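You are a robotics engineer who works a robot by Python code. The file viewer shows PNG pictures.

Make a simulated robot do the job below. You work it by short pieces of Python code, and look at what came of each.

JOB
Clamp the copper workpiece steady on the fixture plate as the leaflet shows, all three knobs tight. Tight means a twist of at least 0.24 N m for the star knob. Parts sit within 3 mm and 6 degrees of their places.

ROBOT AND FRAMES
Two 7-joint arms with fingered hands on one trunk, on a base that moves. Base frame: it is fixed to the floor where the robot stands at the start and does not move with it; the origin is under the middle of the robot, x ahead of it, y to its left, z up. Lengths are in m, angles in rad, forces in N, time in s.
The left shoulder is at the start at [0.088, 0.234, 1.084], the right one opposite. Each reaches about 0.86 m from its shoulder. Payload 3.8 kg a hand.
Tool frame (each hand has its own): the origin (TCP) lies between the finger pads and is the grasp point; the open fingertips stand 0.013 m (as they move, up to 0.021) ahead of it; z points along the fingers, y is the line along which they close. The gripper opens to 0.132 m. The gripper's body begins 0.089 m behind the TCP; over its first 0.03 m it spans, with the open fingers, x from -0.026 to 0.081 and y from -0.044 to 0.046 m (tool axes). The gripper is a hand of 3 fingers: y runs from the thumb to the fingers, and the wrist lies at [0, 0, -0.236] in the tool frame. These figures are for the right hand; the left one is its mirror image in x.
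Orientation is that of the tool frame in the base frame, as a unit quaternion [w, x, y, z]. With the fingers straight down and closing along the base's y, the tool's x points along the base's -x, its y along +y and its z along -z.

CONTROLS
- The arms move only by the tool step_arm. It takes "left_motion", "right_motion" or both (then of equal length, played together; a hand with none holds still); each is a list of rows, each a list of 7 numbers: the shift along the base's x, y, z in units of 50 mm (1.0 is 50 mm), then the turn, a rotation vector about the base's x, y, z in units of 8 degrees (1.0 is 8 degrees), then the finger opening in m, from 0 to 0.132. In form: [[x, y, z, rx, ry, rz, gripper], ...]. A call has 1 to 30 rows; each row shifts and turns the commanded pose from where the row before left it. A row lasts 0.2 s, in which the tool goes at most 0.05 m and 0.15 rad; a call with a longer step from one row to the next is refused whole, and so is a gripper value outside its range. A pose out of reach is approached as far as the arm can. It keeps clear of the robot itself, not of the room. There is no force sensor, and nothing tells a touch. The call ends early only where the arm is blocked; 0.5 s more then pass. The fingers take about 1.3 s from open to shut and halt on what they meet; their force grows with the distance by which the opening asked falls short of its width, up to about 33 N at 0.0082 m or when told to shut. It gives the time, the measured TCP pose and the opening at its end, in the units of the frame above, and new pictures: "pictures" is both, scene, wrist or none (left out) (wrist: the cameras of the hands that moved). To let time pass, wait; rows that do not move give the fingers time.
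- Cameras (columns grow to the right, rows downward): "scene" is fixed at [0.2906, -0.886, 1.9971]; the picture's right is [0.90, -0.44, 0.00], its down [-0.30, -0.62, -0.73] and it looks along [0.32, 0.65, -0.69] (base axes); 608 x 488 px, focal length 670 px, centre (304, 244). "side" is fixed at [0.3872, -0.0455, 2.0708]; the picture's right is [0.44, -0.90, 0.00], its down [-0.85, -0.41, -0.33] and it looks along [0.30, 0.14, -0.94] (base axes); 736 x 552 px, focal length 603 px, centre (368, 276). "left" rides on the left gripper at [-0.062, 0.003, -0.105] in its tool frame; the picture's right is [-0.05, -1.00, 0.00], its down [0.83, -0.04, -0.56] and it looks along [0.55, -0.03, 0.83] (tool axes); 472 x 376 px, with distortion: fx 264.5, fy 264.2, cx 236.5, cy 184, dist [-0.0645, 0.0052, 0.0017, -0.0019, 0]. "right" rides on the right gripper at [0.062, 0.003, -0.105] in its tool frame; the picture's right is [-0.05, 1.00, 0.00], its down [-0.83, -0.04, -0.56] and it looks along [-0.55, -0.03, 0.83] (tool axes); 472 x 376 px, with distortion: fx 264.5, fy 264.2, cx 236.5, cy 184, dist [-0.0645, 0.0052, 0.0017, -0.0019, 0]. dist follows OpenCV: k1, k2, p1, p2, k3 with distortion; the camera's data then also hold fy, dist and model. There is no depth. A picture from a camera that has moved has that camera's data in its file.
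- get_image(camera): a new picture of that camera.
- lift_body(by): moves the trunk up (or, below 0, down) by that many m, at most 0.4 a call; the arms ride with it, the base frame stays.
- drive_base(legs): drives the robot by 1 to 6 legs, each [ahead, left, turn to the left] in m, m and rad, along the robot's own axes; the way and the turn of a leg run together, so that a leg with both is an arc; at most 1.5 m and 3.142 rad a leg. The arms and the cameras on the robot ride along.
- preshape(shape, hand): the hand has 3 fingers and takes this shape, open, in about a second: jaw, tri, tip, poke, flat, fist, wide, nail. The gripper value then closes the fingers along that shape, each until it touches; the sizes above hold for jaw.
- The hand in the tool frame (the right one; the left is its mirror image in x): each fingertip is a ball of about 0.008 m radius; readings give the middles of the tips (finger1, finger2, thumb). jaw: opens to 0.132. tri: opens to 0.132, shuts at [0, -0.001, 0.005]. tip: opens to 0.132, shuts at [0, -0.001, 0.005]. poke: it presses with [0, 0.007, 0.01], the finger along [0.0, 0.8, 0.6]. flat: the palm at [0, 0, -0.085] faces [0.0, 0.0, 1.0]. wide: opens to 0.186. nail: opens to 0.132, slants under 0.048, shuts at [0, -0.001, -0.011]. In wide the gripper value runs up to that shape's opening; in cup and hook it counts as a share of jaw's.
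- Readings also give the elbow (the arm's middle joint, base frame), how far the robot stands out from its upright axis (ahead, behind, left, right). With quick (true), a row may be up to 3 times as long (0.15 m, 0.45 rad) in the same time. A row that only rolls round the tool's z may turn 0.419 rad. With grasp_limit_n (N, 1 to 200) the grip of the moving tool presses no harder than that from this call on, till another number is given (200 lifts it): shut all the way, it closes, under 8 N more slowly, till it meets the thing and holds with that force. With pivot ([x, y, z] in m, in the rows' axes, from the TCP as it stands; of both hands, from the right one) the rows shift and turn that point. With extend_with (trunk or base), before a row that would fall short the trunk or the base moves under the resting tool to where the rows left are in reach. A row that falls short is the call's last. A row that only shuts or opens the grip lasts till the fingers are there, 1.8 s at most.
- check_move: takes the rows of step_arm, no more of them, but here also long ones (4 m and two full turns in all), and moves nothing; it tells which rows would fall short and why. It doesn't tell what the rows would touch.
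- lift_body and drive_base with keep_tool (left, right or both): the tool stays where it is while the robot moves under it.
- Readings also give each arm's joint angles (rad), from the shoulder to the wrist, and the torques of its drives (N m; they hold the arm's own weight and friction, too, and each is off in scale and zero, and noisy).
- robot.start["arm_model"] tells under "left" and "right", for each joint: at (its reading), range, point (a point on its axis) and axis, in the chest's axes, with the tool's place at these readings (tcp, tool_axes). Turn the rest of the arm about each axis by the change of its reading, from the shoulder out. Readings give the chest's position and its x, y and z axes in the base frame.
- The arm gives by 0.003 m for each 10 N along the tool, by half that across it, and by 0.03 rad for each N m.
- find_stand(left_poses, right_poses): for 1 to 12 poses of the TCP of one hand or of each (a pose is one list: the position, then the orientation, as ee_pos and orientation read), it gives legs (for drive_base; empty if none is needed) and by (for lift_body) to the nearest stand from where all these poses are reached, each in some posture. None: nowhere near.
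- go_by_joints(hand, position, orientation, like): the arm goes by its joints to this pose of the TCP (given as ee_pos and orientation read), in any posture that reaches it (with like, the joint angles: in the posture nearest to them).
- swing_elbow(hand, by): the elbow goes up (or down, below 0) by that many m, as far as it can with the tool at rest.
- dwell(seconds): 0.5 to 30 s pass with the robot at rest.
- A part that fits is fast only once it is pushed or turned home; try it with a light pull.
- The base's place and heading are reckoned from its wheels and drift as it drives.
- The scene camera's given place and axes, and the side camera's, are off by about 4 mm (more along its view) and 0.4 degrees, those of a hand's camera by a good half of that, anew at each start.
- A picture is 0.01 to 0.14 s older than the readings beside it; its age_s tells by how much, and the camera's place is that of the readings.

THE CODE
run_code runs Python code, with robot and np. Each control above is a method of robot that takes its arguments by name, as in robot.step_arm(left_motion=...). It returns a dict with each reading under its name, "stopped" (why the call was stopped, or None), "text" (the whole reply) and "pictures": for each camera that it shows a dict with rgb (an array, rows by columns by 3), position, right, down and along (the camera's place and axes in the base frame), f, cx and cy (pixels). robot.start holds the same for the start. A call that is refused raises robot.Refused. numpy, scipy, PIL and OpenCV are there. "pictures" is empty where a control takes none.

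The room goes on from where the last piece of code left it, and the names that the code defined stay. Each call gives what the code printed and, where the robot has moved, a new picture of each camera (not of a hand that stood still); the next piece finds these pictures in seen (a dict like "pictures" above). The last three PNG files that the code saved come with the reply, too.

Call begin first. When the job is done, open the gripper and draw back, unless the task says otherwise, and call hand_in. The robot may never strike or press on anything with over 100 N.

Request:
begin()

```text
The code runs in /workdir/runs/start0.
clock: 0.0
left_ee_pos: [0.4183, 0.1344, 1.0701]
left_orientation: [-0.001, 0.0, 1.0, 0.0]
left_gripper_width: 0.1318
left_shape: jaw
left_fingertips: [[-0.0122, 0.0741, 0.0046], [0.0113, 0.0736, 0.0054], [-0.0007, -0.0745, 0.0038]]
left_joint angles: [2.101, 1.075, -0.845, 1.894, -1.148, 2.011, -0.131]
left_joint torques: [12.8, 5.53, 6.03, -2.67, 0.02, 0.0, -0.09]
left_elbow: [0.3551, 0.3913, 1.1703]
right_ee_pos: [0.3949, -0.1916, 1.0934]
right_orientation: [0.0, -0.001, 1.0, 0.0]
right_gripper_width: 0.1319
right_shape: jaw
right_fingertips: [[0.012, 0.074, 0.0051], [-0.012, 0.0737, 0.0052], [0.0001, -0.0753, 0.0044]]
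right_joint angles: [2.15, 1.288, -0.864, 1.96, 2.112, -2.011, -0.223]
right_joint torques: [16.52, 2.92, 5.47, -4.99, 0.23, 0.12, 0.03]
right_elbow: [0.3132, -0.4434, 1.1872]
trunk travel left (down, up): [-0.375, 0.107]
robot x, y, heading: [0.0031, 0.004, 0.004]
stands out: [0.506, 0.28, 0.464, 0.514]
chest position: [0.0416, 0.0003, 1.0728]
chest axes: [[0.8929, 0.0, -0.4503], [0.0, 1.0, 0.0], [0.4503, 0.0, 0.8929]]
at 0 s; pictures: scene, right, left, side
```

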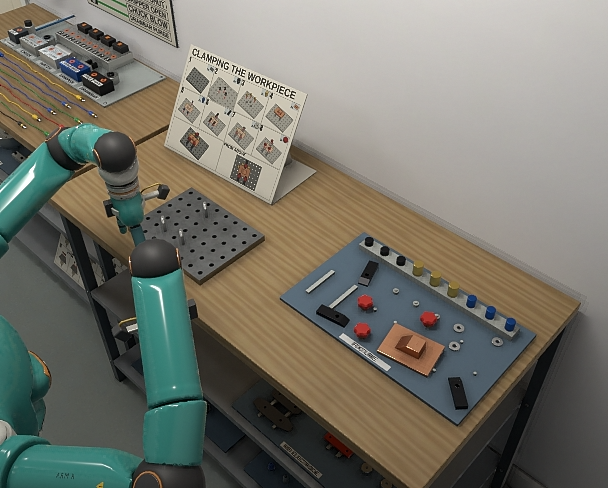

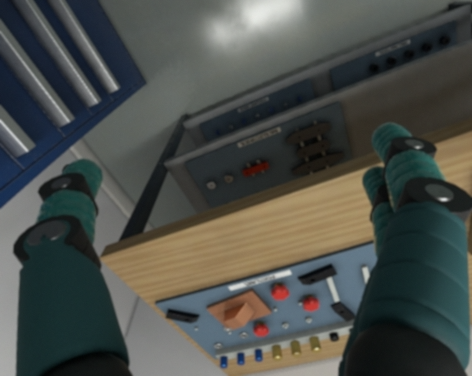

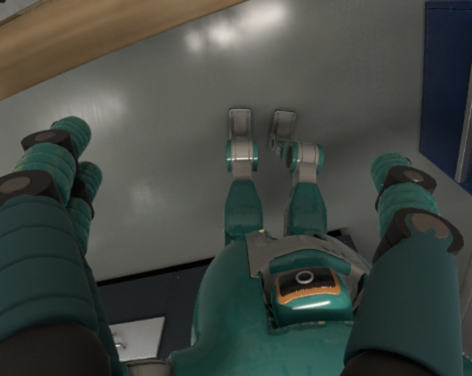

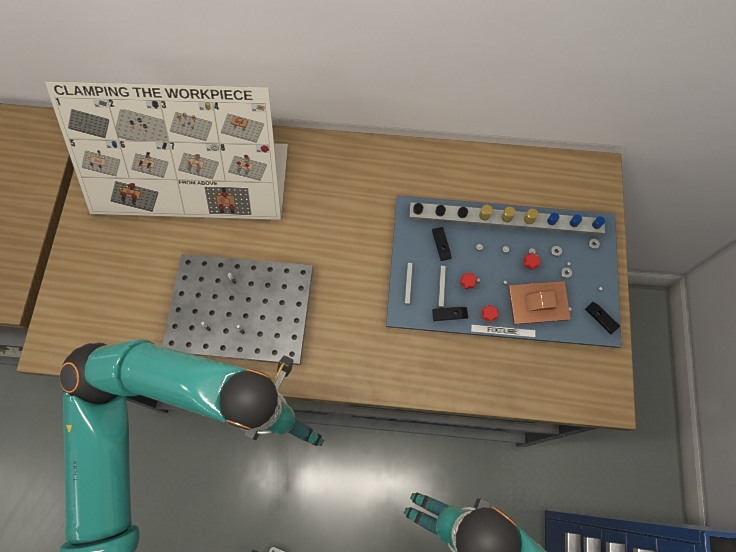

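```python
import cv2, numpy as np, os
from PIL import Image
print(robot.start.keys())
print(robot.start['arm_model'])
P=robot.start['pictures']
for k,v in P.items():
    print(k,{a:b for a,b in v.items() if a!='rgb'})
def crop(p,box,s,name):
    im=Image.fromarray(p['rgb'] if isinstance(p,dict) else p).crop(box)
    im=im.resize((im.width*s,im.height*s),Image.LANCZOS); im.save(name)
crop(P['side'],(40,70,300,230),5,'a.png')
crop(P['side'],(380,185,640,355),5,'b.png')
crop(P['scene'],(150,35,330,215),6,'c.png')
```

```text
dict_keys(['stopped', 'text', 'clock', 'left_ee_pos', 'left_orientation', 'left_gripper_width', 'left_shape', 'left_fingertips', 'left_joint angles', 'left_joint torques', 'left_elbow', 'right_ee_pos', 'right_orientation', 'right_gripper_width', 'right_shape', 'right_fingertips', 'right_joint angles', 'right_joint torques', 'right_elbow', 'trunk travel left (down, up)', 'robot x, y, heading', 'stands out', 'chest position', 'chest axes', 'pictures', 'arm_model'])
{'left': {'at': [2.10103, 1.07582, -0.84509, 1.89438, -1.14912, 2.00992, -0.13107], 'range': [[-1.15192, 2.96706], [-0.40143, 2.56563], [-2.56563, 2.56563], [0.03491, 2.51327], [-2.86234, 2.86234], [-2.00713, 2.00713], [-3.00197, 3.00197]], 'point': [[0.02, 0.1739, 0.0], [0.0376, 0.2338, 0.0293], [0.0972, 0.2882, 0.0827], [0.2396, 0.3927, 0.2263], [0.2498, 0.3159, 0.2891], [0.2325, 0.1344, 0.3768], [0.2572, 0.1343, 0.3277]], 'axis': [[0.0, -0.9553, -0.2955], [-0.5058, -0.2549, 0.8241], [-0.6158, -0.5623, -0.5519], [0.7793, -0.3314, -0.5319], [0.0856, 0.8971, -0.4334], [0.8854, 0.131, 0.446], [-0.45, 0.0005, 0.893]], 'slides': [False, False, False, False, False, False, False], 'tcp': [0.3388, 0.1342, 0.1657], 'tool_axes': [[-0.893, -0.0004, -0.45], [-0.0001, 1.0, -0.0006], [0.45, -0.0005, -0.893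]]}, 'right': {'at': [2.15025, 1.28788, -0.86411, 1.95931, 2.11202, -2.0101, -0.22358], 'range': [[-1.15192, 2.96706], [-0.40143, 2.56563], [-2.56563, 2.56563], [0.03491, 2.51327], [-2.86234, 2.86234], [-2.00713, 2.00713], [-3.00197, 3.00197]], 'point': [[0.02, -0.1739, 0.0], [0.0371, -0.2336, 0.0302], [0.0816, -0.3021, 0.0819], [0.1908, -0.4424, 0.2241], [0.2042, -0.3703, 0.2917], [0.2018, -0.1918, 0.3869], [0.2266, -0.1918, 0.3378]], 'axis': [[0.0, -0.9553, 0.2955], [0.5476, -0.2473, -0.7994], [0.4606, -0.7085, 0.5347], [-0.8701, -0.2411, 0.43], [-0.0118, 0.8822, 0.4707], [0.8706, -0.2224, 0.4388], [0.4502, 0.0005, -0.893]], 'slides': [False, False, False, False, False, False, False], 'tcp': [0.3082, -0.1917, 0.1759], 'tool_axes': [[-0.893, 0.0007, -0.4502], [0.0004, 1.0, 0.0008], [0.4502, 0.0005, -0.893]]}}
scene {'position': array([ 0.2906, -0.886 ,  1.9971]), 'right': array([ 0.8965, -0.443 ,  0.    ]), 'down': array([-0.305 , -0.6173, -0.7253]), 'along': array([ 0.3213,  0.6502, -0.6885]), 'f': 670.4, 'cx': 304.0, 'cy': 244.0, 'age_s': 0.058}
right {'position': array([ 0.3332, -0.1877,  1.196 ]), 'right': array([0.0536, 0.9985, 0.0016]), 'down': array([ 0.8311, -0.0455,  0.5543]), 'along': array([ 0.5536, -0.0284, -0.8323]), 'f': 264.5, 'cx': 236.5, 'cy': 184.0, 'fy': 264.2, 'dist': array([-0.0645,  0.0052,  0.0017, -0.0019,  0.    ]), 'model': 'radial', 'age_s': 0.055}
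left {'position': array([0.4801, 0.1386, 1.1733]), 'right': array([ 0.0534, -0.9985,  0.0013]), 'down': array([-0.83  , -0.0436,  0.5561]), 'along': array([-0.5552, -0.0308, -0.8311]), 'f': 264.5, 'cx': 236.5, 'cy': 184.0, 'fy': 264.2, 'dist': array([-0.0645,  0.0052,  0.0017, -0.0019,  0.    ]), 'model': 'radial', 'age_s': 0.036}
side {'position': array([ 0.3872, -0.0455,  2.0708]), 'right': array([ 0.4351, -0.9004,  0.    ]), 'down': array([-0.8498, -0.4106, -0.3304]), 'along': array([ 0.2975,  0.1437, -0.9438]), 'f': 603.0, 'cx': 368.0, 'cy': 276.0, 'age_s': 0.087}
at 0 s; pictures: a.png, b.png, c.png
```

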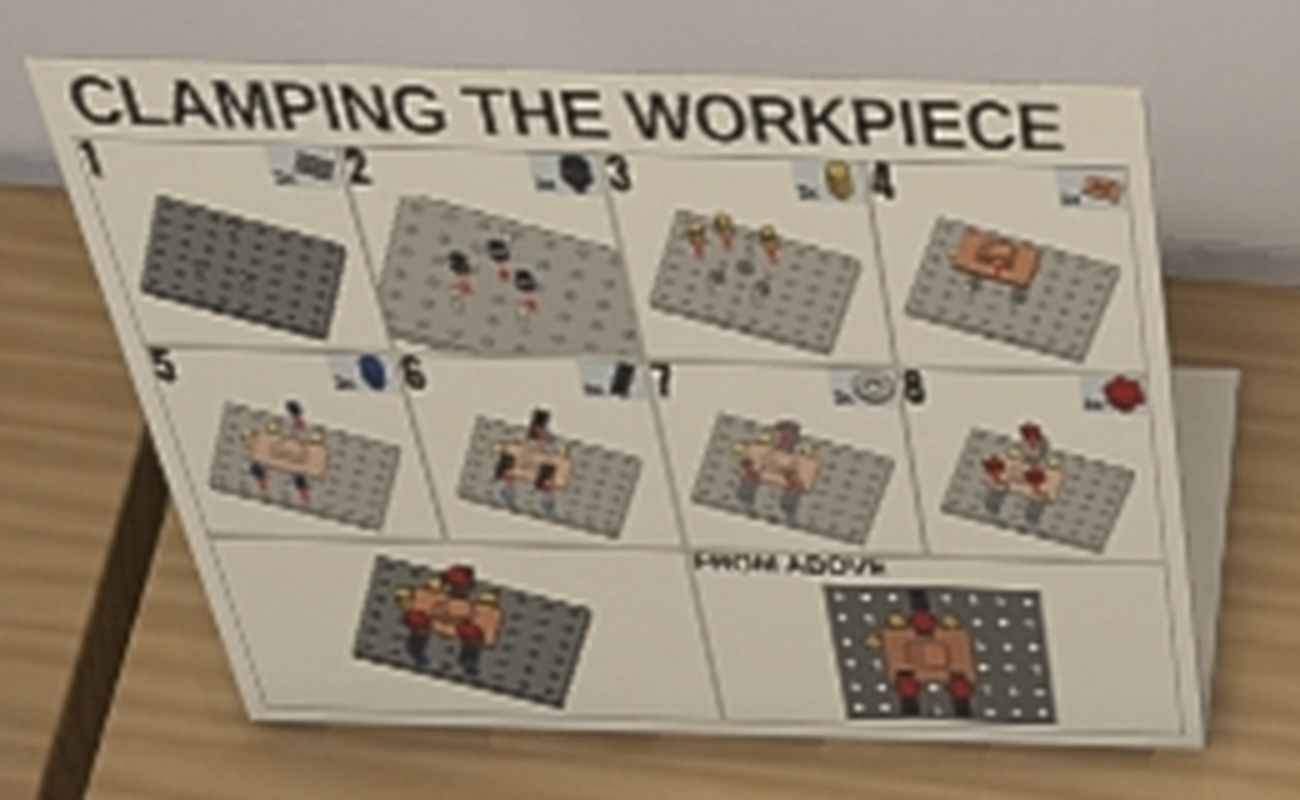

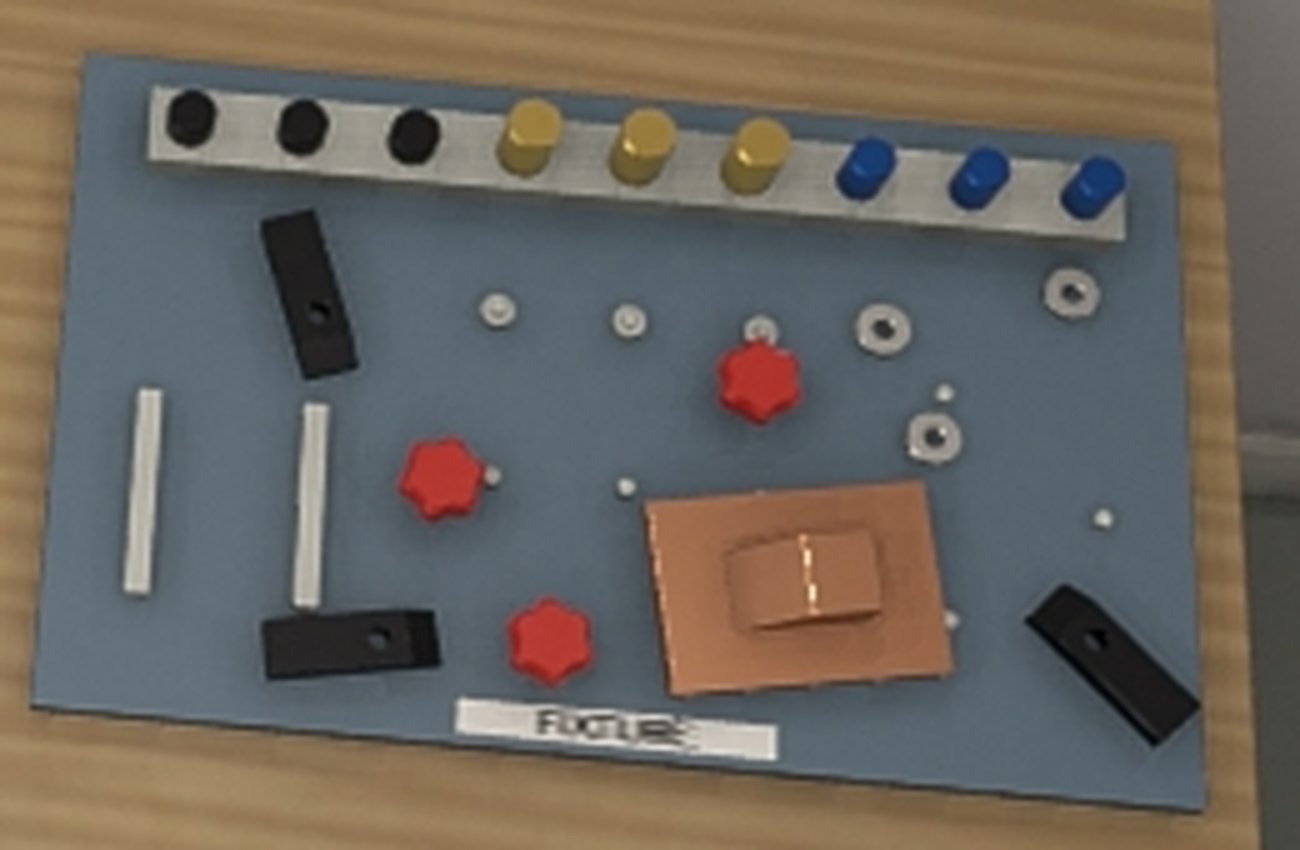

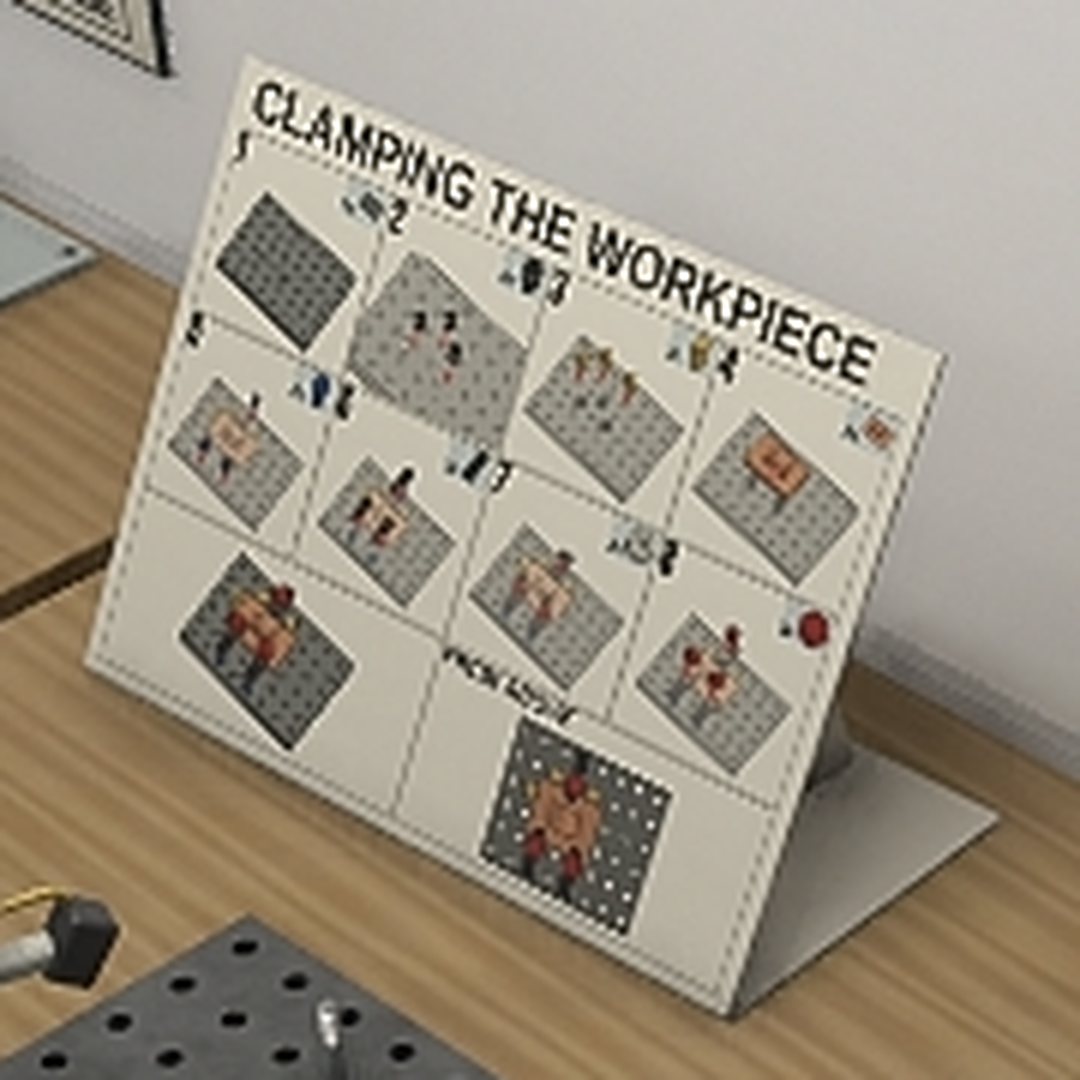

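```python
from scipy.spatial.transform import Rotation as Rot
from scipy.optimize import least_squares
np.set_printoptions(precision=4,suppress=True,linewidth=160)
def Rc(c): return np.array([c['right'],c['down'],c['along']],float)
def Kd(c):
    K=np.array([[c['f'],0,c['cx']],[0,c.get('fy',c['f']),c['cy']],[0,0,1.]])
    return K,np.array(c.get('dist',np.zeros(5)),float)
def ray(c,uv):
    K,d=Kd(c)
    n=cv2.undistortPoints(np.array([[uv]],float),K,d)[0,0]
    v=Rc(c).T@np.array([n[0],n[1],1.]); return np.array(c['position'],float),v/np.linalg.norm(v)
def onz(c,uv,z):
    o,v=ray(c,uv); return o+v*(z-o[2])/v[2]
def proj(c,X):
    K,d=Kd(c); X=np.atleast_2d(np.array(X,float))
    Y=(X-np.array(c['position']))@Rc(c).T
    return cv2.projectPoints(Y,np.zeros(3),np.zeros(3),K,d)[0][:,0]
def tri(obs):
    A=np.zeros((3,3));b=np.zeros(3);rs=[]
    for c,uv in obs:
        o,v=ray(c,uv);M=np.eye(3)-np.outer(v,v);A+=M;b+=M@o;rs.append((o,M))
    X=np.linalg.solve(A,b); return X,[round(float(np.linalg.norm(M@(X-o))),4) for o,M in rs]
S0,C0=P['side'],P['scene']
for n,a,b in [('tray FL',(387,326),(280,298)),('tray FR',(621,346),(458,425)),('tray BL',(397,196),(363,233)),('tray BR',(615,213),(536,336)),
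 ('plate BR',(312,264),(265,236)),('plate BL',(181,254),(191,187)),('plate FR',(300,362),(199,281)),('table FR',(636,428),(428,488)),('table BR',(622,153),(580,303)),
 ('leaf TL',(45,82),(191,44)),('leaf TR',(268,88),(307,94)),('leaf BL',(90,213),(164,145)),('leaf BR',(280,219),(272,204))]:
    print(n,*tri([(S0,a),(C0,b)]))
crop(P['side'],(150,240,330,380),6,'a.png')
crop(P['scene'],(270,220,550,435),5,'b.png')
```

```text
tray FL [0.6917 0.0558 0.8555] [0.0032, 0.0032]
tray FR [ 0.861  -0.3942  0.8577] [0.0026, 0.0026]
tray BL [0.973  0.1638 0.8533] [0.0023, 0.0023]
tray BR [ 1.1429 -0.2893  0.8559] [0.0013, 0.0013]
plate BR [0.7448 0.2591 0.8575] [0.0028, 0.0028]
plate BL [0.6423 0.5229 0.8609] [0.0037, 0.0037]
plate FR [0.5443 0.182  0.8622] [0.0019, 0.0019]
table FR [ 0.7271 -0.4742  0.8575] [0.0128, 0.0128]
table BR [ 1.2986 -0.257   0.8521] [0.0014, 0.0014]
leaf TL [0.7797 0.8278 1.1064] [0.0033, 0.0033]
leaf TR [0.949  0.4346 1.1125] [0.0026, 0.0026]
leaf BL [0.6412 0.7647 0.8461] [0.0039, 0.0039]
leaf BR [0.8139 0.3751 0.8474] [0.005, 0.005]
at 0 s; pictures: a.png, b.png
```

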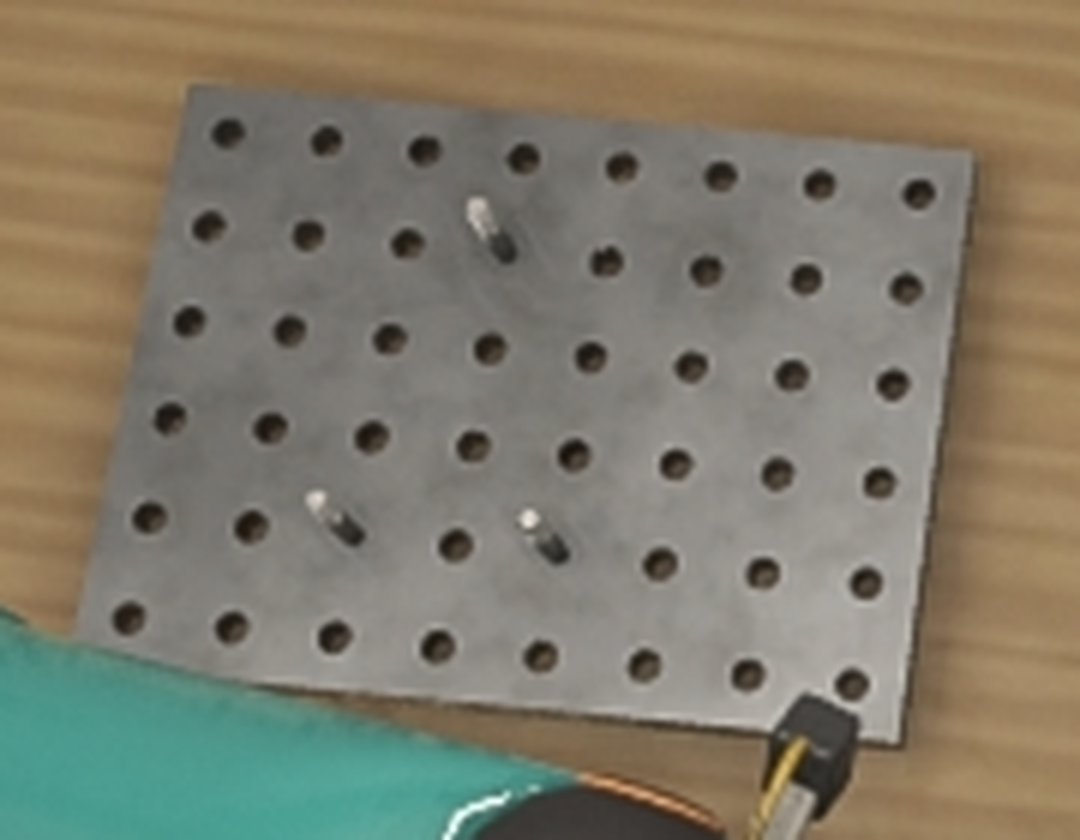

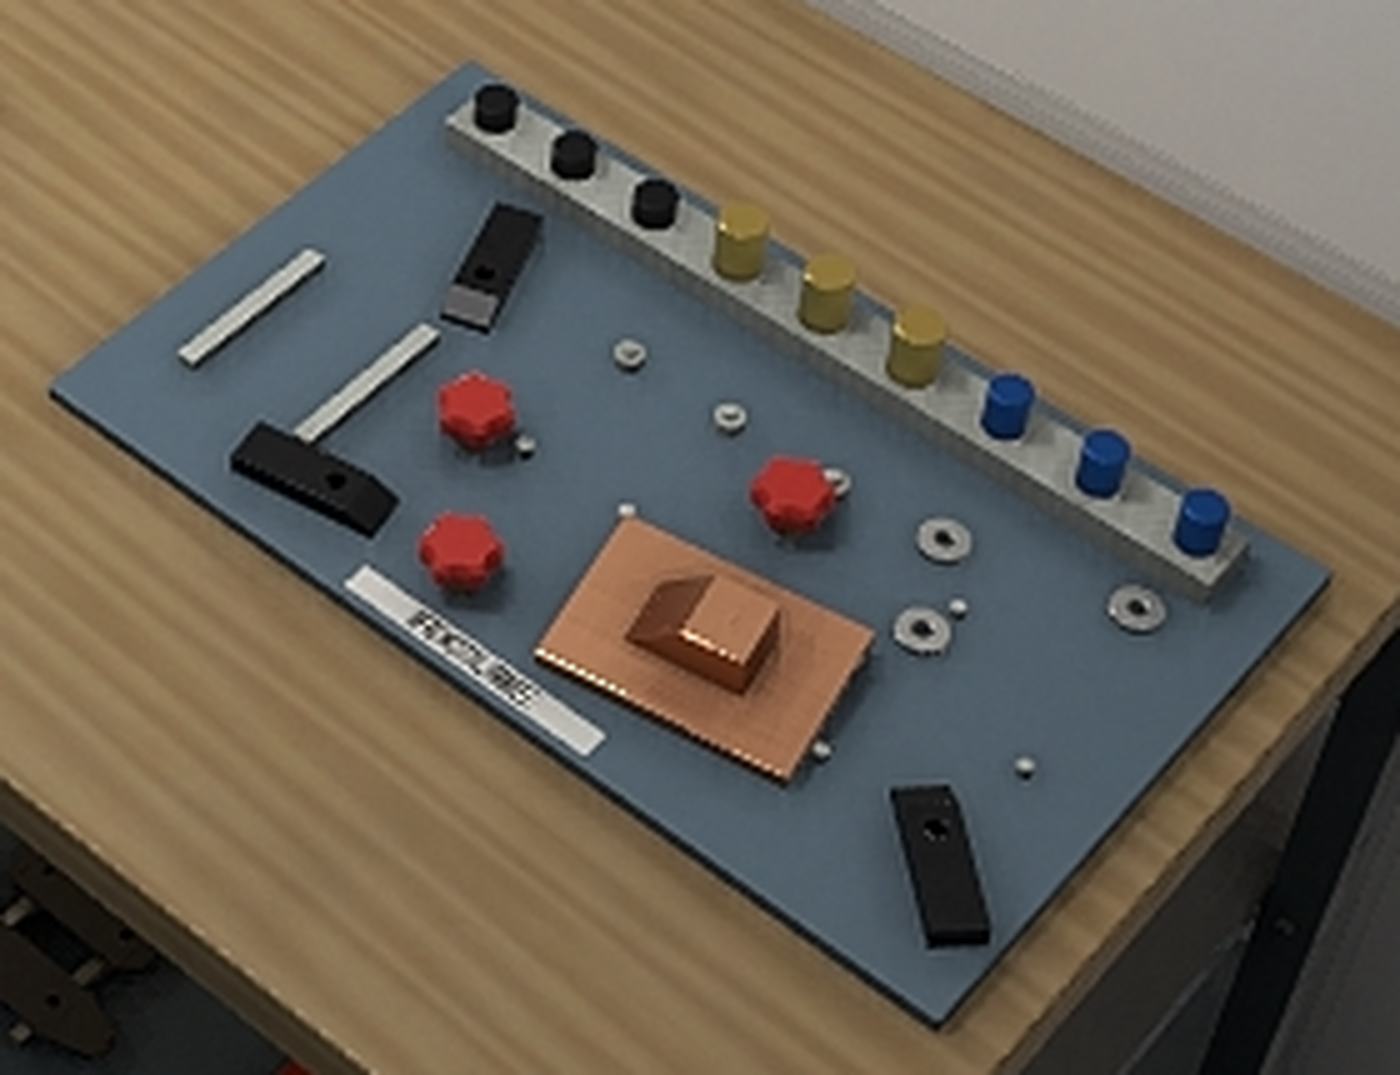

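```python
import time
TH=0.365
U=np.array([np.cos(TH),np.sin(TH),0]);V=np.array([-np.sin(TH),np.cos(TH),0]);Z=np.array([0,0,1.])
def T(u,v,z): return u*U+v*V+z*Z
def iT(p): return np.array([p@U,p@V,p[2]])
def q2R(q): return Rot.from_quat([q[1],q[2],q[3],q[0]])
def R2q(R):
    q=R.as_quat(); return [float(q[3]),float(q[0]),float(q[1]),float(q[2])]
RD=q2R([0,0,1,0])
def down(yaw): return Rot.from_euler('z',TH+yaw)*RD
def pose(p,R): return [float(x) for x in p]+R2q(R)
for n,uv,z in [('blk1',(418,208),.885),('blu3',(600,221),.9),('stud1',(234,281),.862),('stud2',(208.5,329),.862),('stud3',(243,332),.862),('strap3',(603,318),.865),('wp',(541,302),.87),('tabF',(20,372),.85),('tabF2',(636,428),.85)]:
    print(n,iT(onz(S0,uv,z)))
ps=[pose(T(0.94,-0.24,0.89),down(0)),pose(T(0.94,-0.63,0.89),down(0)),pose(T(0.72,-0.64,0.87),down(0)),pose(T(0.6,0.17,0.87),down(0)),pose(T(0.77,0.17,0.87),down(0))]
print(robot.find_stand(right_poses=ps)['text'])
print(robot.find_stand(left_poses=ps)['text'])
print(robot.find_stand(right_poses=ps[:3])['text'])
print(robot.find_stand(right_poses=ps[3:])['text'])
```

```text
blk1 [ 0.924  -0.2403  0.885 ]
blu3 [ 0.9191 -0.6266  0.9   ]
stud1 [0.7318 0.137  0.862 ]
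stud2 [0.6238 0.1729 0.862 ]
stud3 [0.6236 0.101  0.862 ]
strap3 [ 0.7157 -0.637   0.865 ]
wp [ 0.7378 -0.5082  0.87  ]
tabF [0.5052 0.5425 0.85  ]
tabF2 [ 0.4999 -0.6978  0.85  ]
legs: [[0.3, -0.15, 0.0], [0.0, 0.0, 1.571]]
by: 0.1
legs: [[0.3, -0.15, 0.0], [0.0, 0.0, -1.047]]
by: 0.0
legs: [[0.3, -0.15, 0.0], [0.0, 0.0, 1.047]]
by: 0.0
legs: [[0.15, 0.225, 0.0], [0.0, 0.0, 0.524]]
by: 0.0
at 0 s; pictures: scene, side
```

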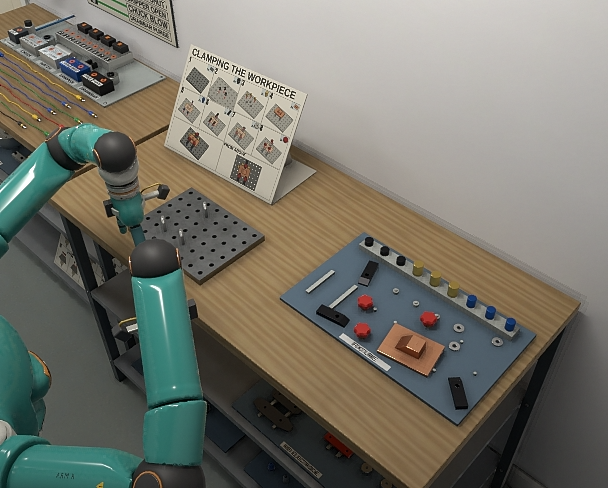

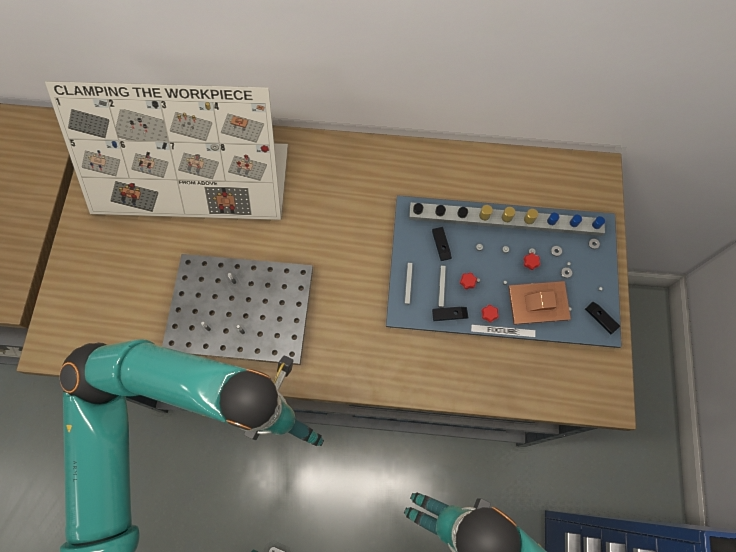

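```python
AM=robot.start['arm_model']
def fk(h,q,full=False):
    m=AM[h];R=np.eye(3);t=np.zeros(3);pts=[];axs=[]
    for i in range(7):
        a=np.array(m['axis'][i]);a/=np.linalg.norm(a);p=np.array(m['point'][i])
        pts.append(R@p+t);axs.append(R@a)
        Ri=Rot.from_rotvec(a*(q[i]-m['at'][i])).as_matrix()
        t=R@(p-Ri@p)+t;R=R@Ri
    tp=R@np.array(m['tcp'])+t;Rt=R@np.array(m['tool_axes']).T
    return (tp,Rt,np.array(pts),np.array(axs)) if full else (tp,Rt)
r=robot.start
Cp=np.array(r['chest position']);Ca=np.array(r['chest axes']).T
for h in('left','right'):
    p,R=fk(h,r[h+'_joint angles']);print(Ca@p+Cp,r[h+'_ee_pos'],Ca@R)
def ik(h,p,R,Cp,Ca,q0,margin=0.05,it=80):
    pc=Ca.T@(p-Cp);Rc_=Ca.T@R
    rg=np.array(AM[h]['range']);lo=rg[:,0]+margin;hi=rg[:,1]-margin
    q=np.clip(np.array(q0,float),lo,hi)
    for k in range(it):
        tp,Rt,pts,axs=fk(h,q,True)
        e=np.r_[pc-tp,0.3*Rot.from_matrix(Rc_@Rt.T).as_rotvec()]
        if np.linalg.norm(e)<2e-4:break
        J=np.vstack([np.cross(axs,tp-pts).T,0.3*axs.T])
        dq=J.T@np.linalg.solve(J@J.T+1e-3*np.eye(6),e)
        sat=((q<=lo)&(dq<0))|((q>=hi)&(dq>0))
        if sat.any():
            J[:,sat]=0;dq=J.T@np.linalg.solve(J@J.T+1e-3*np.eye(6),e)
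        dq*=min(1,0.4/np.abs(dq).max());q=np.clip(q+dq,lo,hi)
    return q,np.linalg.norm(e)
# reach map for right arm with down tool from robot frame
for z in (0.87,0.97):
  print('z',z)
  for x in np.arange(0.8,0.15,-0.05):
    s=''
    for y in np.arange(0.5,-0.85,-0.05):
        q,e=ik('right',np.array([x,y,z]),RD.as_matrix(),Cp,Ca,[1.5,0.8,-0.8,1.2,2.0,-1.4,-0.2],it=40)
        s+='#' if e<1e-3 else '.'
    print('%.2f'%x,s)
```

```text
[0.4184 0.1345 1.0682] [0.4183, 0.1344, 1.0701] [[-1.      0.0005 -0.0018]
 [ 0.0005  1.      0.0003]
 [ 0.0018  0.0003 -1.    ]]
[ 0.3958 -0.1917  1.0909] [0.3949, -0.1916, 1.0934] [[-1.0001  0.0009 -0.0003]
 [ 0.0009  1.     -0.0007]
 [ 0.0003 -0.0007 -1.0001]]
z 0.87
0.80 ...........................
0.75 ...........................
0.70 .............#####.........
0.65 ..........###########......
0.60 ........##############.....
0.55 .......#################...
0.50 ......###################..
0.45 .....####################..
0.40 ....######################.
0.35 ....#######################
0.30 ....########......#########
0.25 ....#######........########
0.20 ....######.............####
z 0.97
0.80 ...........................
0.75 ...........................
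0.70 ...........................
0.65 ..........##########.......
0.60 ........##############.....
0.55 .......################....
0.50 ......##################...
0.45 .....####################..
0.40 .....#####################.
0.35 ....######################.
0.30 ....##########..###########
0.25 ....########......#########
0.20 ....#######.............###
at 0 s; pictures: none, as the robot has not moved
```

```python
X,e=tri([(S0,(545,511)),(P['right'],(147,83))]);print(X,iT(X),e)
X,e=tri([(S0,(636,428)),(P['right'],(101,252))]);print(X,iT(X),e)
for uv in [(229,108),(252,108),(275,110),(297,112)]: print(onz(P['left'],uv,0.02))
print(onz(P['left'],(240,145),0.3),onz(P['left'],(240,145),0.45))
crop(P['left'],(0,0,472,376),3,'a.png')
```

```text
[ 0.5642 -0.574   0.051 ] [ 0.3222 -0.7376  0.051 ] [0.0001, 0.0001]
[ 0.7186 -0.4777  0.8393] [ 0.5008 -0.7028  0.8393] [0.0007, 0.0007]
[0.1124 0.1504 0.02  ]
[0.118  0.0488 0.02  ]
[ 0.1149 -0.0542  0.02  ]
[ 0.1119 -0.1541  0.02  ]
[0.0673 0.1026 0.3   ] [0.1382 0.1088 0.45  ]
at 0 s; pictures: a.png
```

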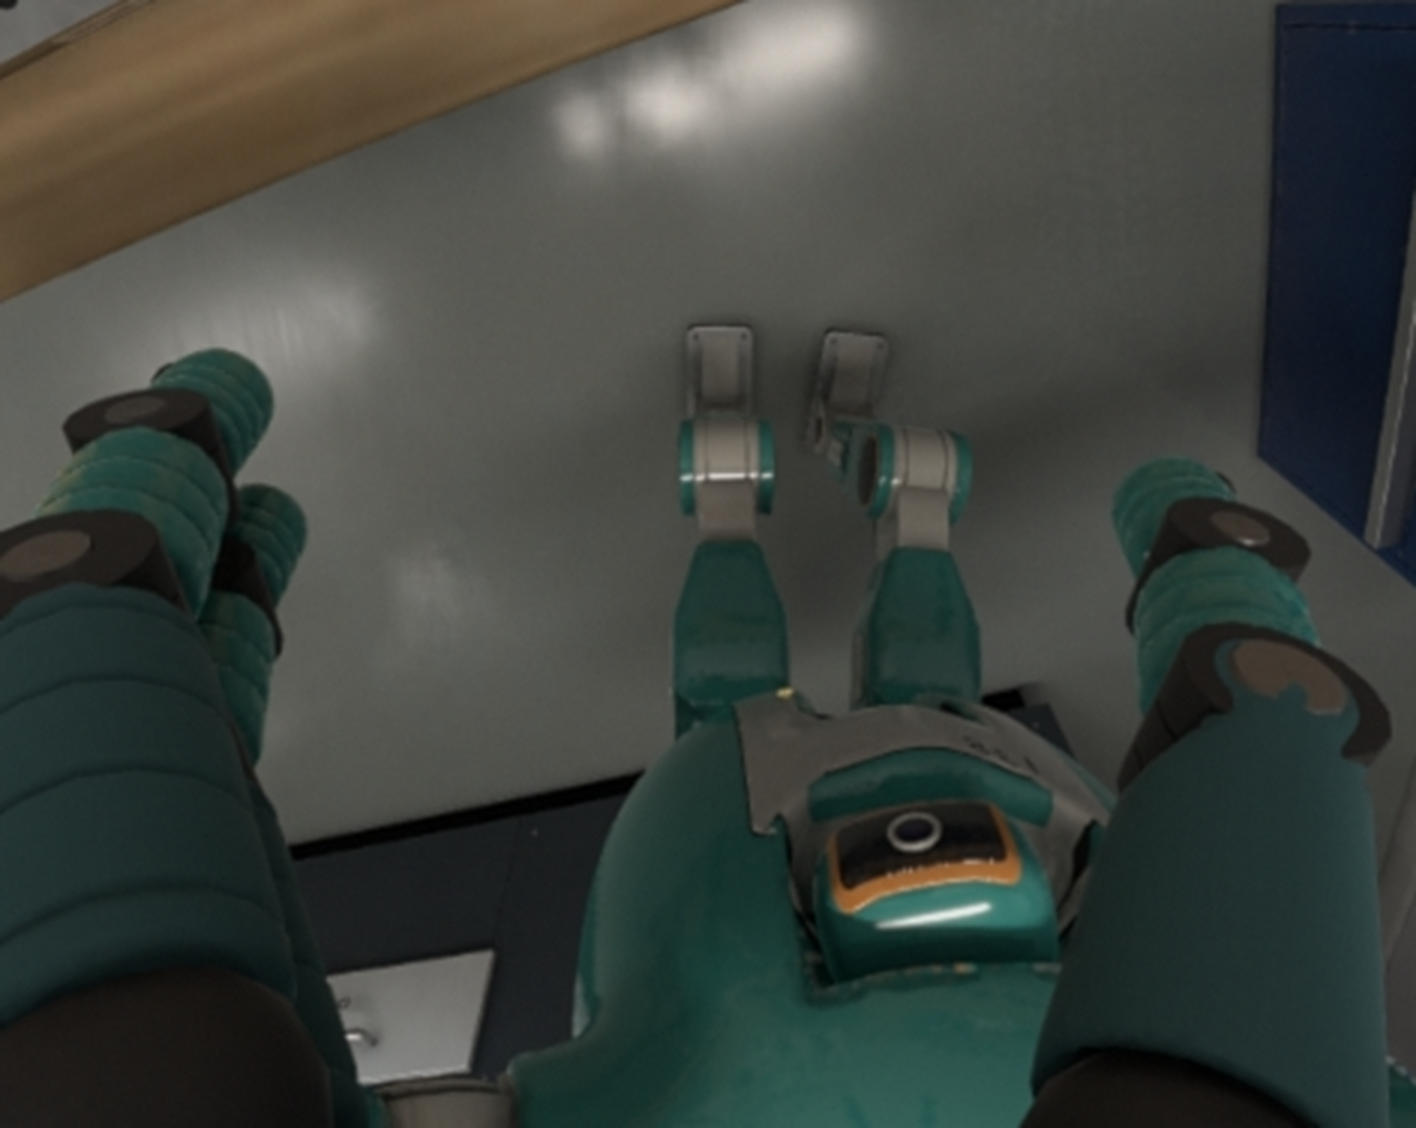

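```python
r=robot.drive_base(legs=[[0,0,0.361],[0.26,0.0,0]])
print(r['text'])
```

```text
clock: 2.8
left_ee_pos: [0.5896, 0.3693, 1.0689]
left_orientation: [-0.001, -0.182, 0.983, 0.001]
left_gripper_width: 0.1318
left_shape: jaw
left_fingertips: [[-0.0122, 0.0741, 0.0046], [0.0113, 0.0736, 0.0054], [-0.0007, -0.0745, 0.0038]]
left_joint angles: [2.101, 1.075, -0.845, 1.894, -1.148, 2.011, -0.131]
left_joint torques: [13.01, 5.17, 6.42, -2.3, 0.1, -0.03, -0.05]
left_elbow: [0.4398, 0.5877, 1.1673]
right_ee_pos: [0.6851, 0.0567, 1.0904]
right_orientation: [-0.001, -0.181, 0.983, -0.001]
right_gripper_width: 0.1319
right_shape: jaw
right_fingertips: [[0.012, 0.074, 0.0051], [-0.012, 0.0737, 0.0052], [0.0001, -0.0753, 0.0044]]
right_joint angles: [2.15, 1.288, -0.864, 1.958, 2.112, -2.011, -0.223]
right_joint torques: [16.69, 3.18, 5.48, -4.85, 0.23, 0.15, 0.0]
right_elbow: [0.6937, -0.2112, 1.189]
trunk travel left (down, up): [-0.375, 0.107]
robot x, y, heading: [0.2424, 0.0939, 0.364]
stands out: [0.508, 0.28, 0.464, 0.514]
chest position: [0.2852, 0.1095, 1.0739]
chest axes: [[0.8329, 0.3186, -0.4525], [-0.3573, 0.934, 0.0], [0.4226, 0.1617, 0.8918]]
at 3 s; pictures: scene, right, left, side
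```

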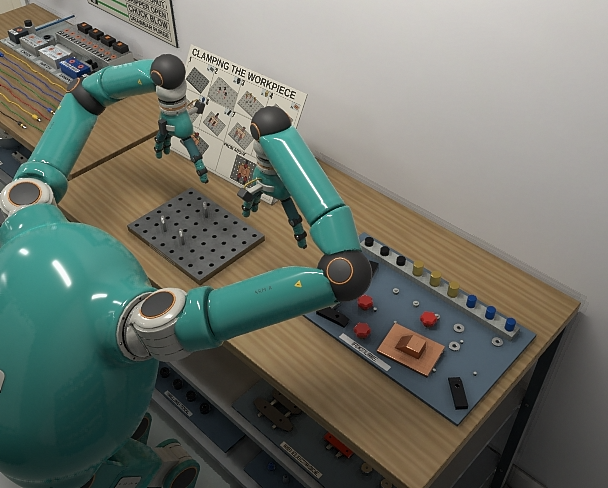

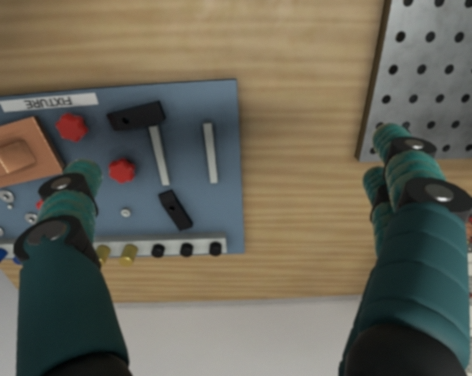

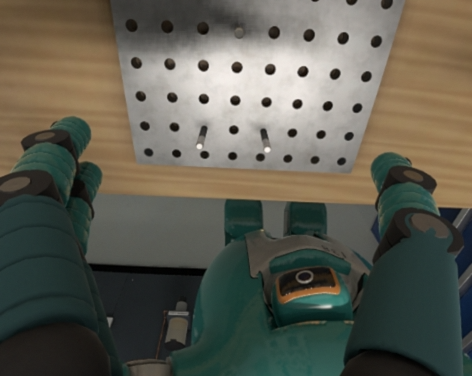

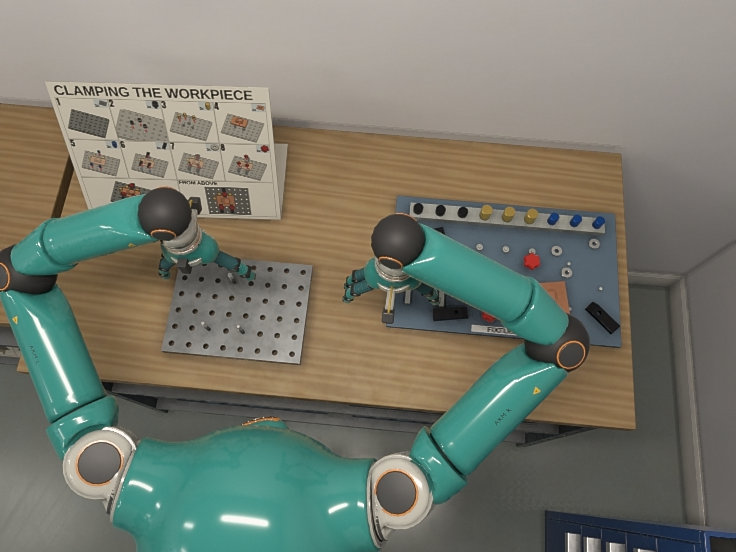

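```python
ST={'r':r}
GR={'left':0.132,'right':0.132}
def cur(h):
    r=ST['r'];return np.array(r[h+'_ee_pos']),q2R(r[h+'_orientation'])
def rows_to(h,p=None,R=None,g=None,step=0.04,ang=0.12,n=None,frm=None):
    p0,R0=frm if frm else cur(h)
    dp=np.zeros(3) if p is None else np.array(p)-p0
    rv=np.zeros(3) if R is None else (R*R0.inv()).as_rotvec()
    if n is None: n=max(1,int(np.ceil(np.linalg.norm(dp)/step)),int(np.ceil(np.linalg.norm(rv)/ang)))
    g=GR[h] if g is None else g
    return [[*map(float,dp/n/0.05),*map(float,rv/n/np.radians(8)),float(g)] for i in range(n)]
def run(h,rows,pictures='none',**k):
    for i in range(0,len(rows),30):
        last=i+30>=len(rows)
        r=robot.step_arm(**{h+'_motion':rows[i:i+30]},pictures=pictures if last else 'none',**k);ST['r']=r
        GR[h]=rows[min(i+29,len(rows)-1)][6]
        if r['stopped']: print('STOPPED',r['stopped']);break
    return r
def mv(h,p=None,R=None,g=None,step=0.04,ang=0.12,n=None,**k):
    return run(h,rows_to(h,p,R,g,step,ang,n),**k)
def chk(h,p=None,R=None):
    return robot.check_move(**{h+'_motion':rows_to(h,p,R,step=0.1,ang=0.3)})['text']
def img(c):
    r=robot.get_image(camera=c); return r['pictures'][c]
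def st(h):
    p,R=cur(h);r=ST['r']
    print(h,'uvz',iT(p),'rot',np.degrees((Rot.from_euler('z',-TH)*R*RD.inv()).as_rotvec()).round(2),'g',r[h+'_gripper_width'],'q',r[h+'_joint angles'])
def pitchR(a,yaw=0): return Rot.from_rotvec(-V*a)*down(yaw)
Rl=pitchR(np.radians(85))
LC=T(0.955,0.27,0.98);LN=T(-0.87,0,0.49)
camoff={'left':np.array([-0.062,0.003,-0.105]),'right':np.array([0.062,0.003,-0.105])}
pt=LC+0.27*LN-Rl.apply(camoff['left'])
print(iT(pt));print(chk('left',pt,Rl))
```

```text
[0.8193 0.267  1.0414]
left hand would fall short: row 4, 5 (row 4: joint 4, 6 at its end (1 is at the shoulder); short by 0.016 m and 0.14 rad; another posture of the arm reaches the last pose; with extend_with the robot looks for a place from which the rows are in reach)
left fingertips at the last pose, as now bent (base frame): [[0.647, 0.612, 1.054], [0.645, 0.611, 1.03], [0.698, 0.472, 1.042]]
at 3 s; pictures: scene, side
```

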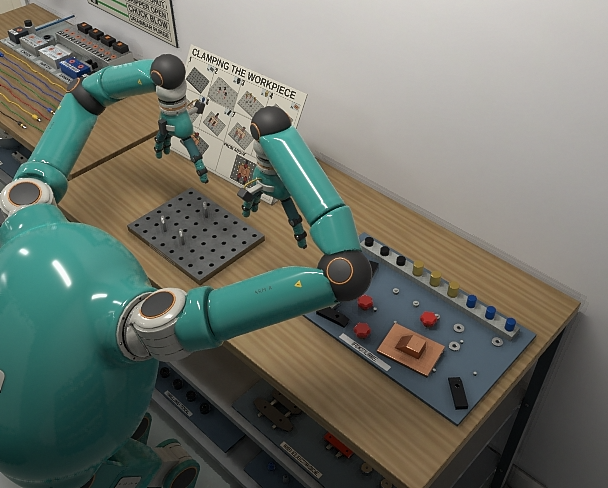

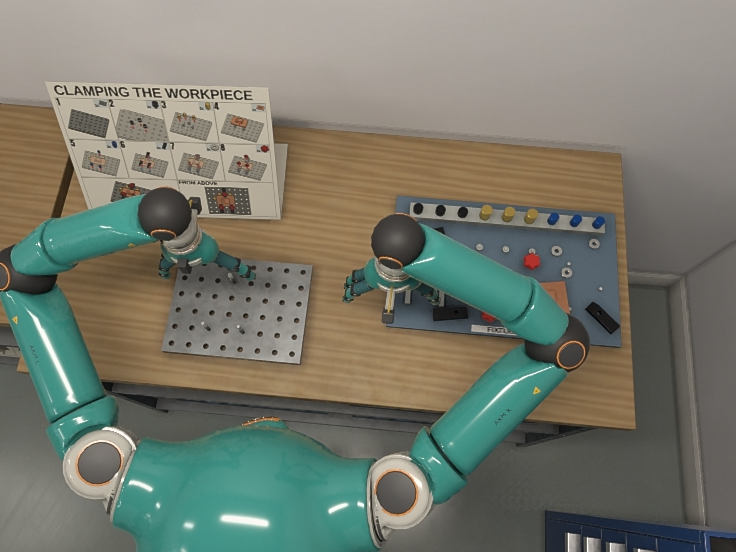

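```python
ST['r']=robot.drive_base(legs=[[-0.15,0.0,0]])
t=chk('left',pt,Rl);print(t)
if 'fall short' not in t:
    mv('left',pt,Rl);st('left')
    c=img('left');crop(c,(0,0,472,376),3,'a.png')
```

```text
left hand would fall short: row 5 (row 5: joint 5 at its end (1 is at the shoulder); short by 0.024 m and 0.105 rad; another posture of the arm reaches the last pose; with extend_with the robot looks for a place from which the rows are in reach)
left fingertips at the last pose, as now bent (base frame): [[0.65, 0.613, 1.052], [0.648, 0.612, 1.028], [0.701, 0.473, 1.04]]
at 5 s; pictures: scene, right, left, side
```

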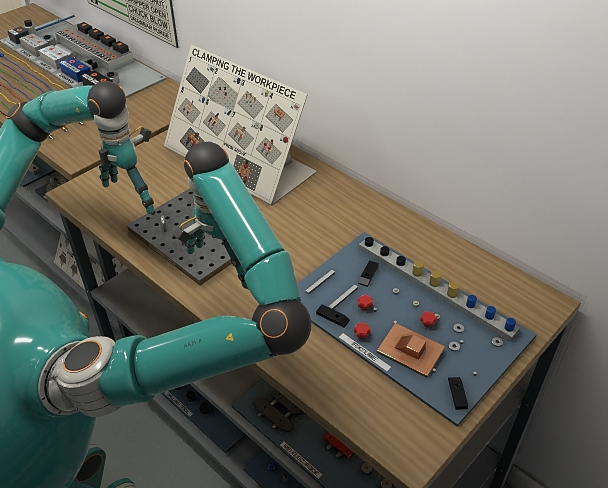

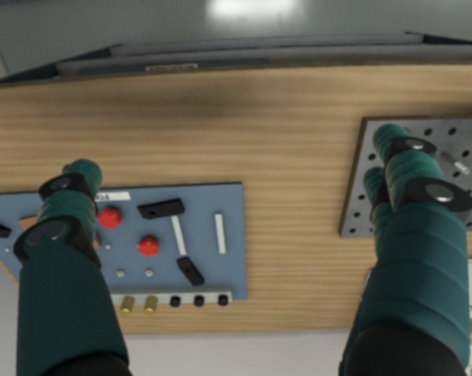

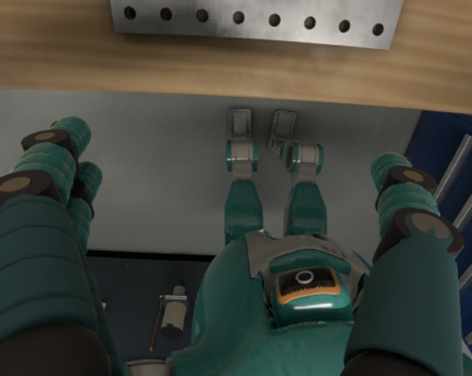

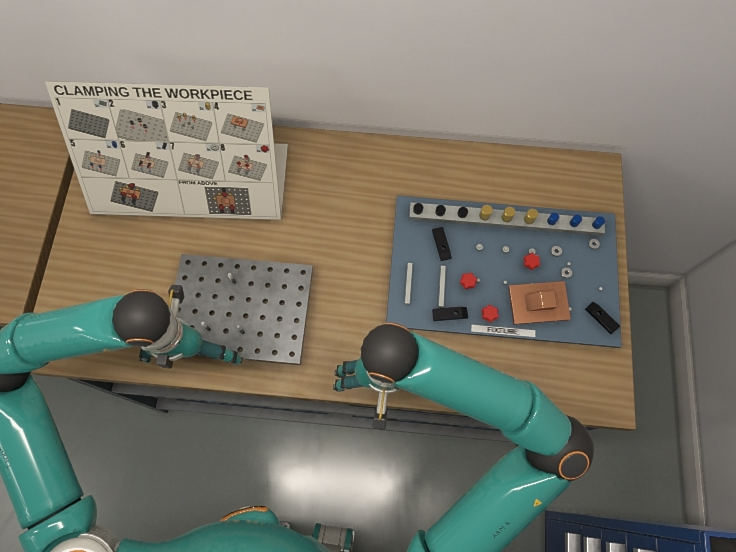

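```python
Rl=pitchR(np.radians(75))
pt=LC+0.27*LN-Rl.apply(camoff['left'])
print(iT(pt));t=chk('left',pt,Rl);print(t)
if 'fall short' in t:
    r=robot.swing_elbow(hand='left',by=-0.1);ST['r']=r;st('left')
    t=chk('left',pt,Rl);print(t)
if 'fall short' not in t:
    mv('left',pt,Rl);st('left')
    c=img('left');crop(c,(0,0,472,376),3,'a.png')
```

```text
[0.8055 0.267  1.0252]
every row is in reach
left fingertips at the last pose, as now bent (base frame): [[0.639, 0.609, 1.035], [0.633, 0.607, 1.011], [0.688, 0.468, 1.023]]
left uvz [0.8056 0.2669 1.0231] rot [ -0.07 -75.04   0.01] g 0.1318 q [1.618, 1.435, -1.079, 2.019, -2.803, 0.99, -0.124]
at 7 s; pictures: scene, left, side, a.png
```

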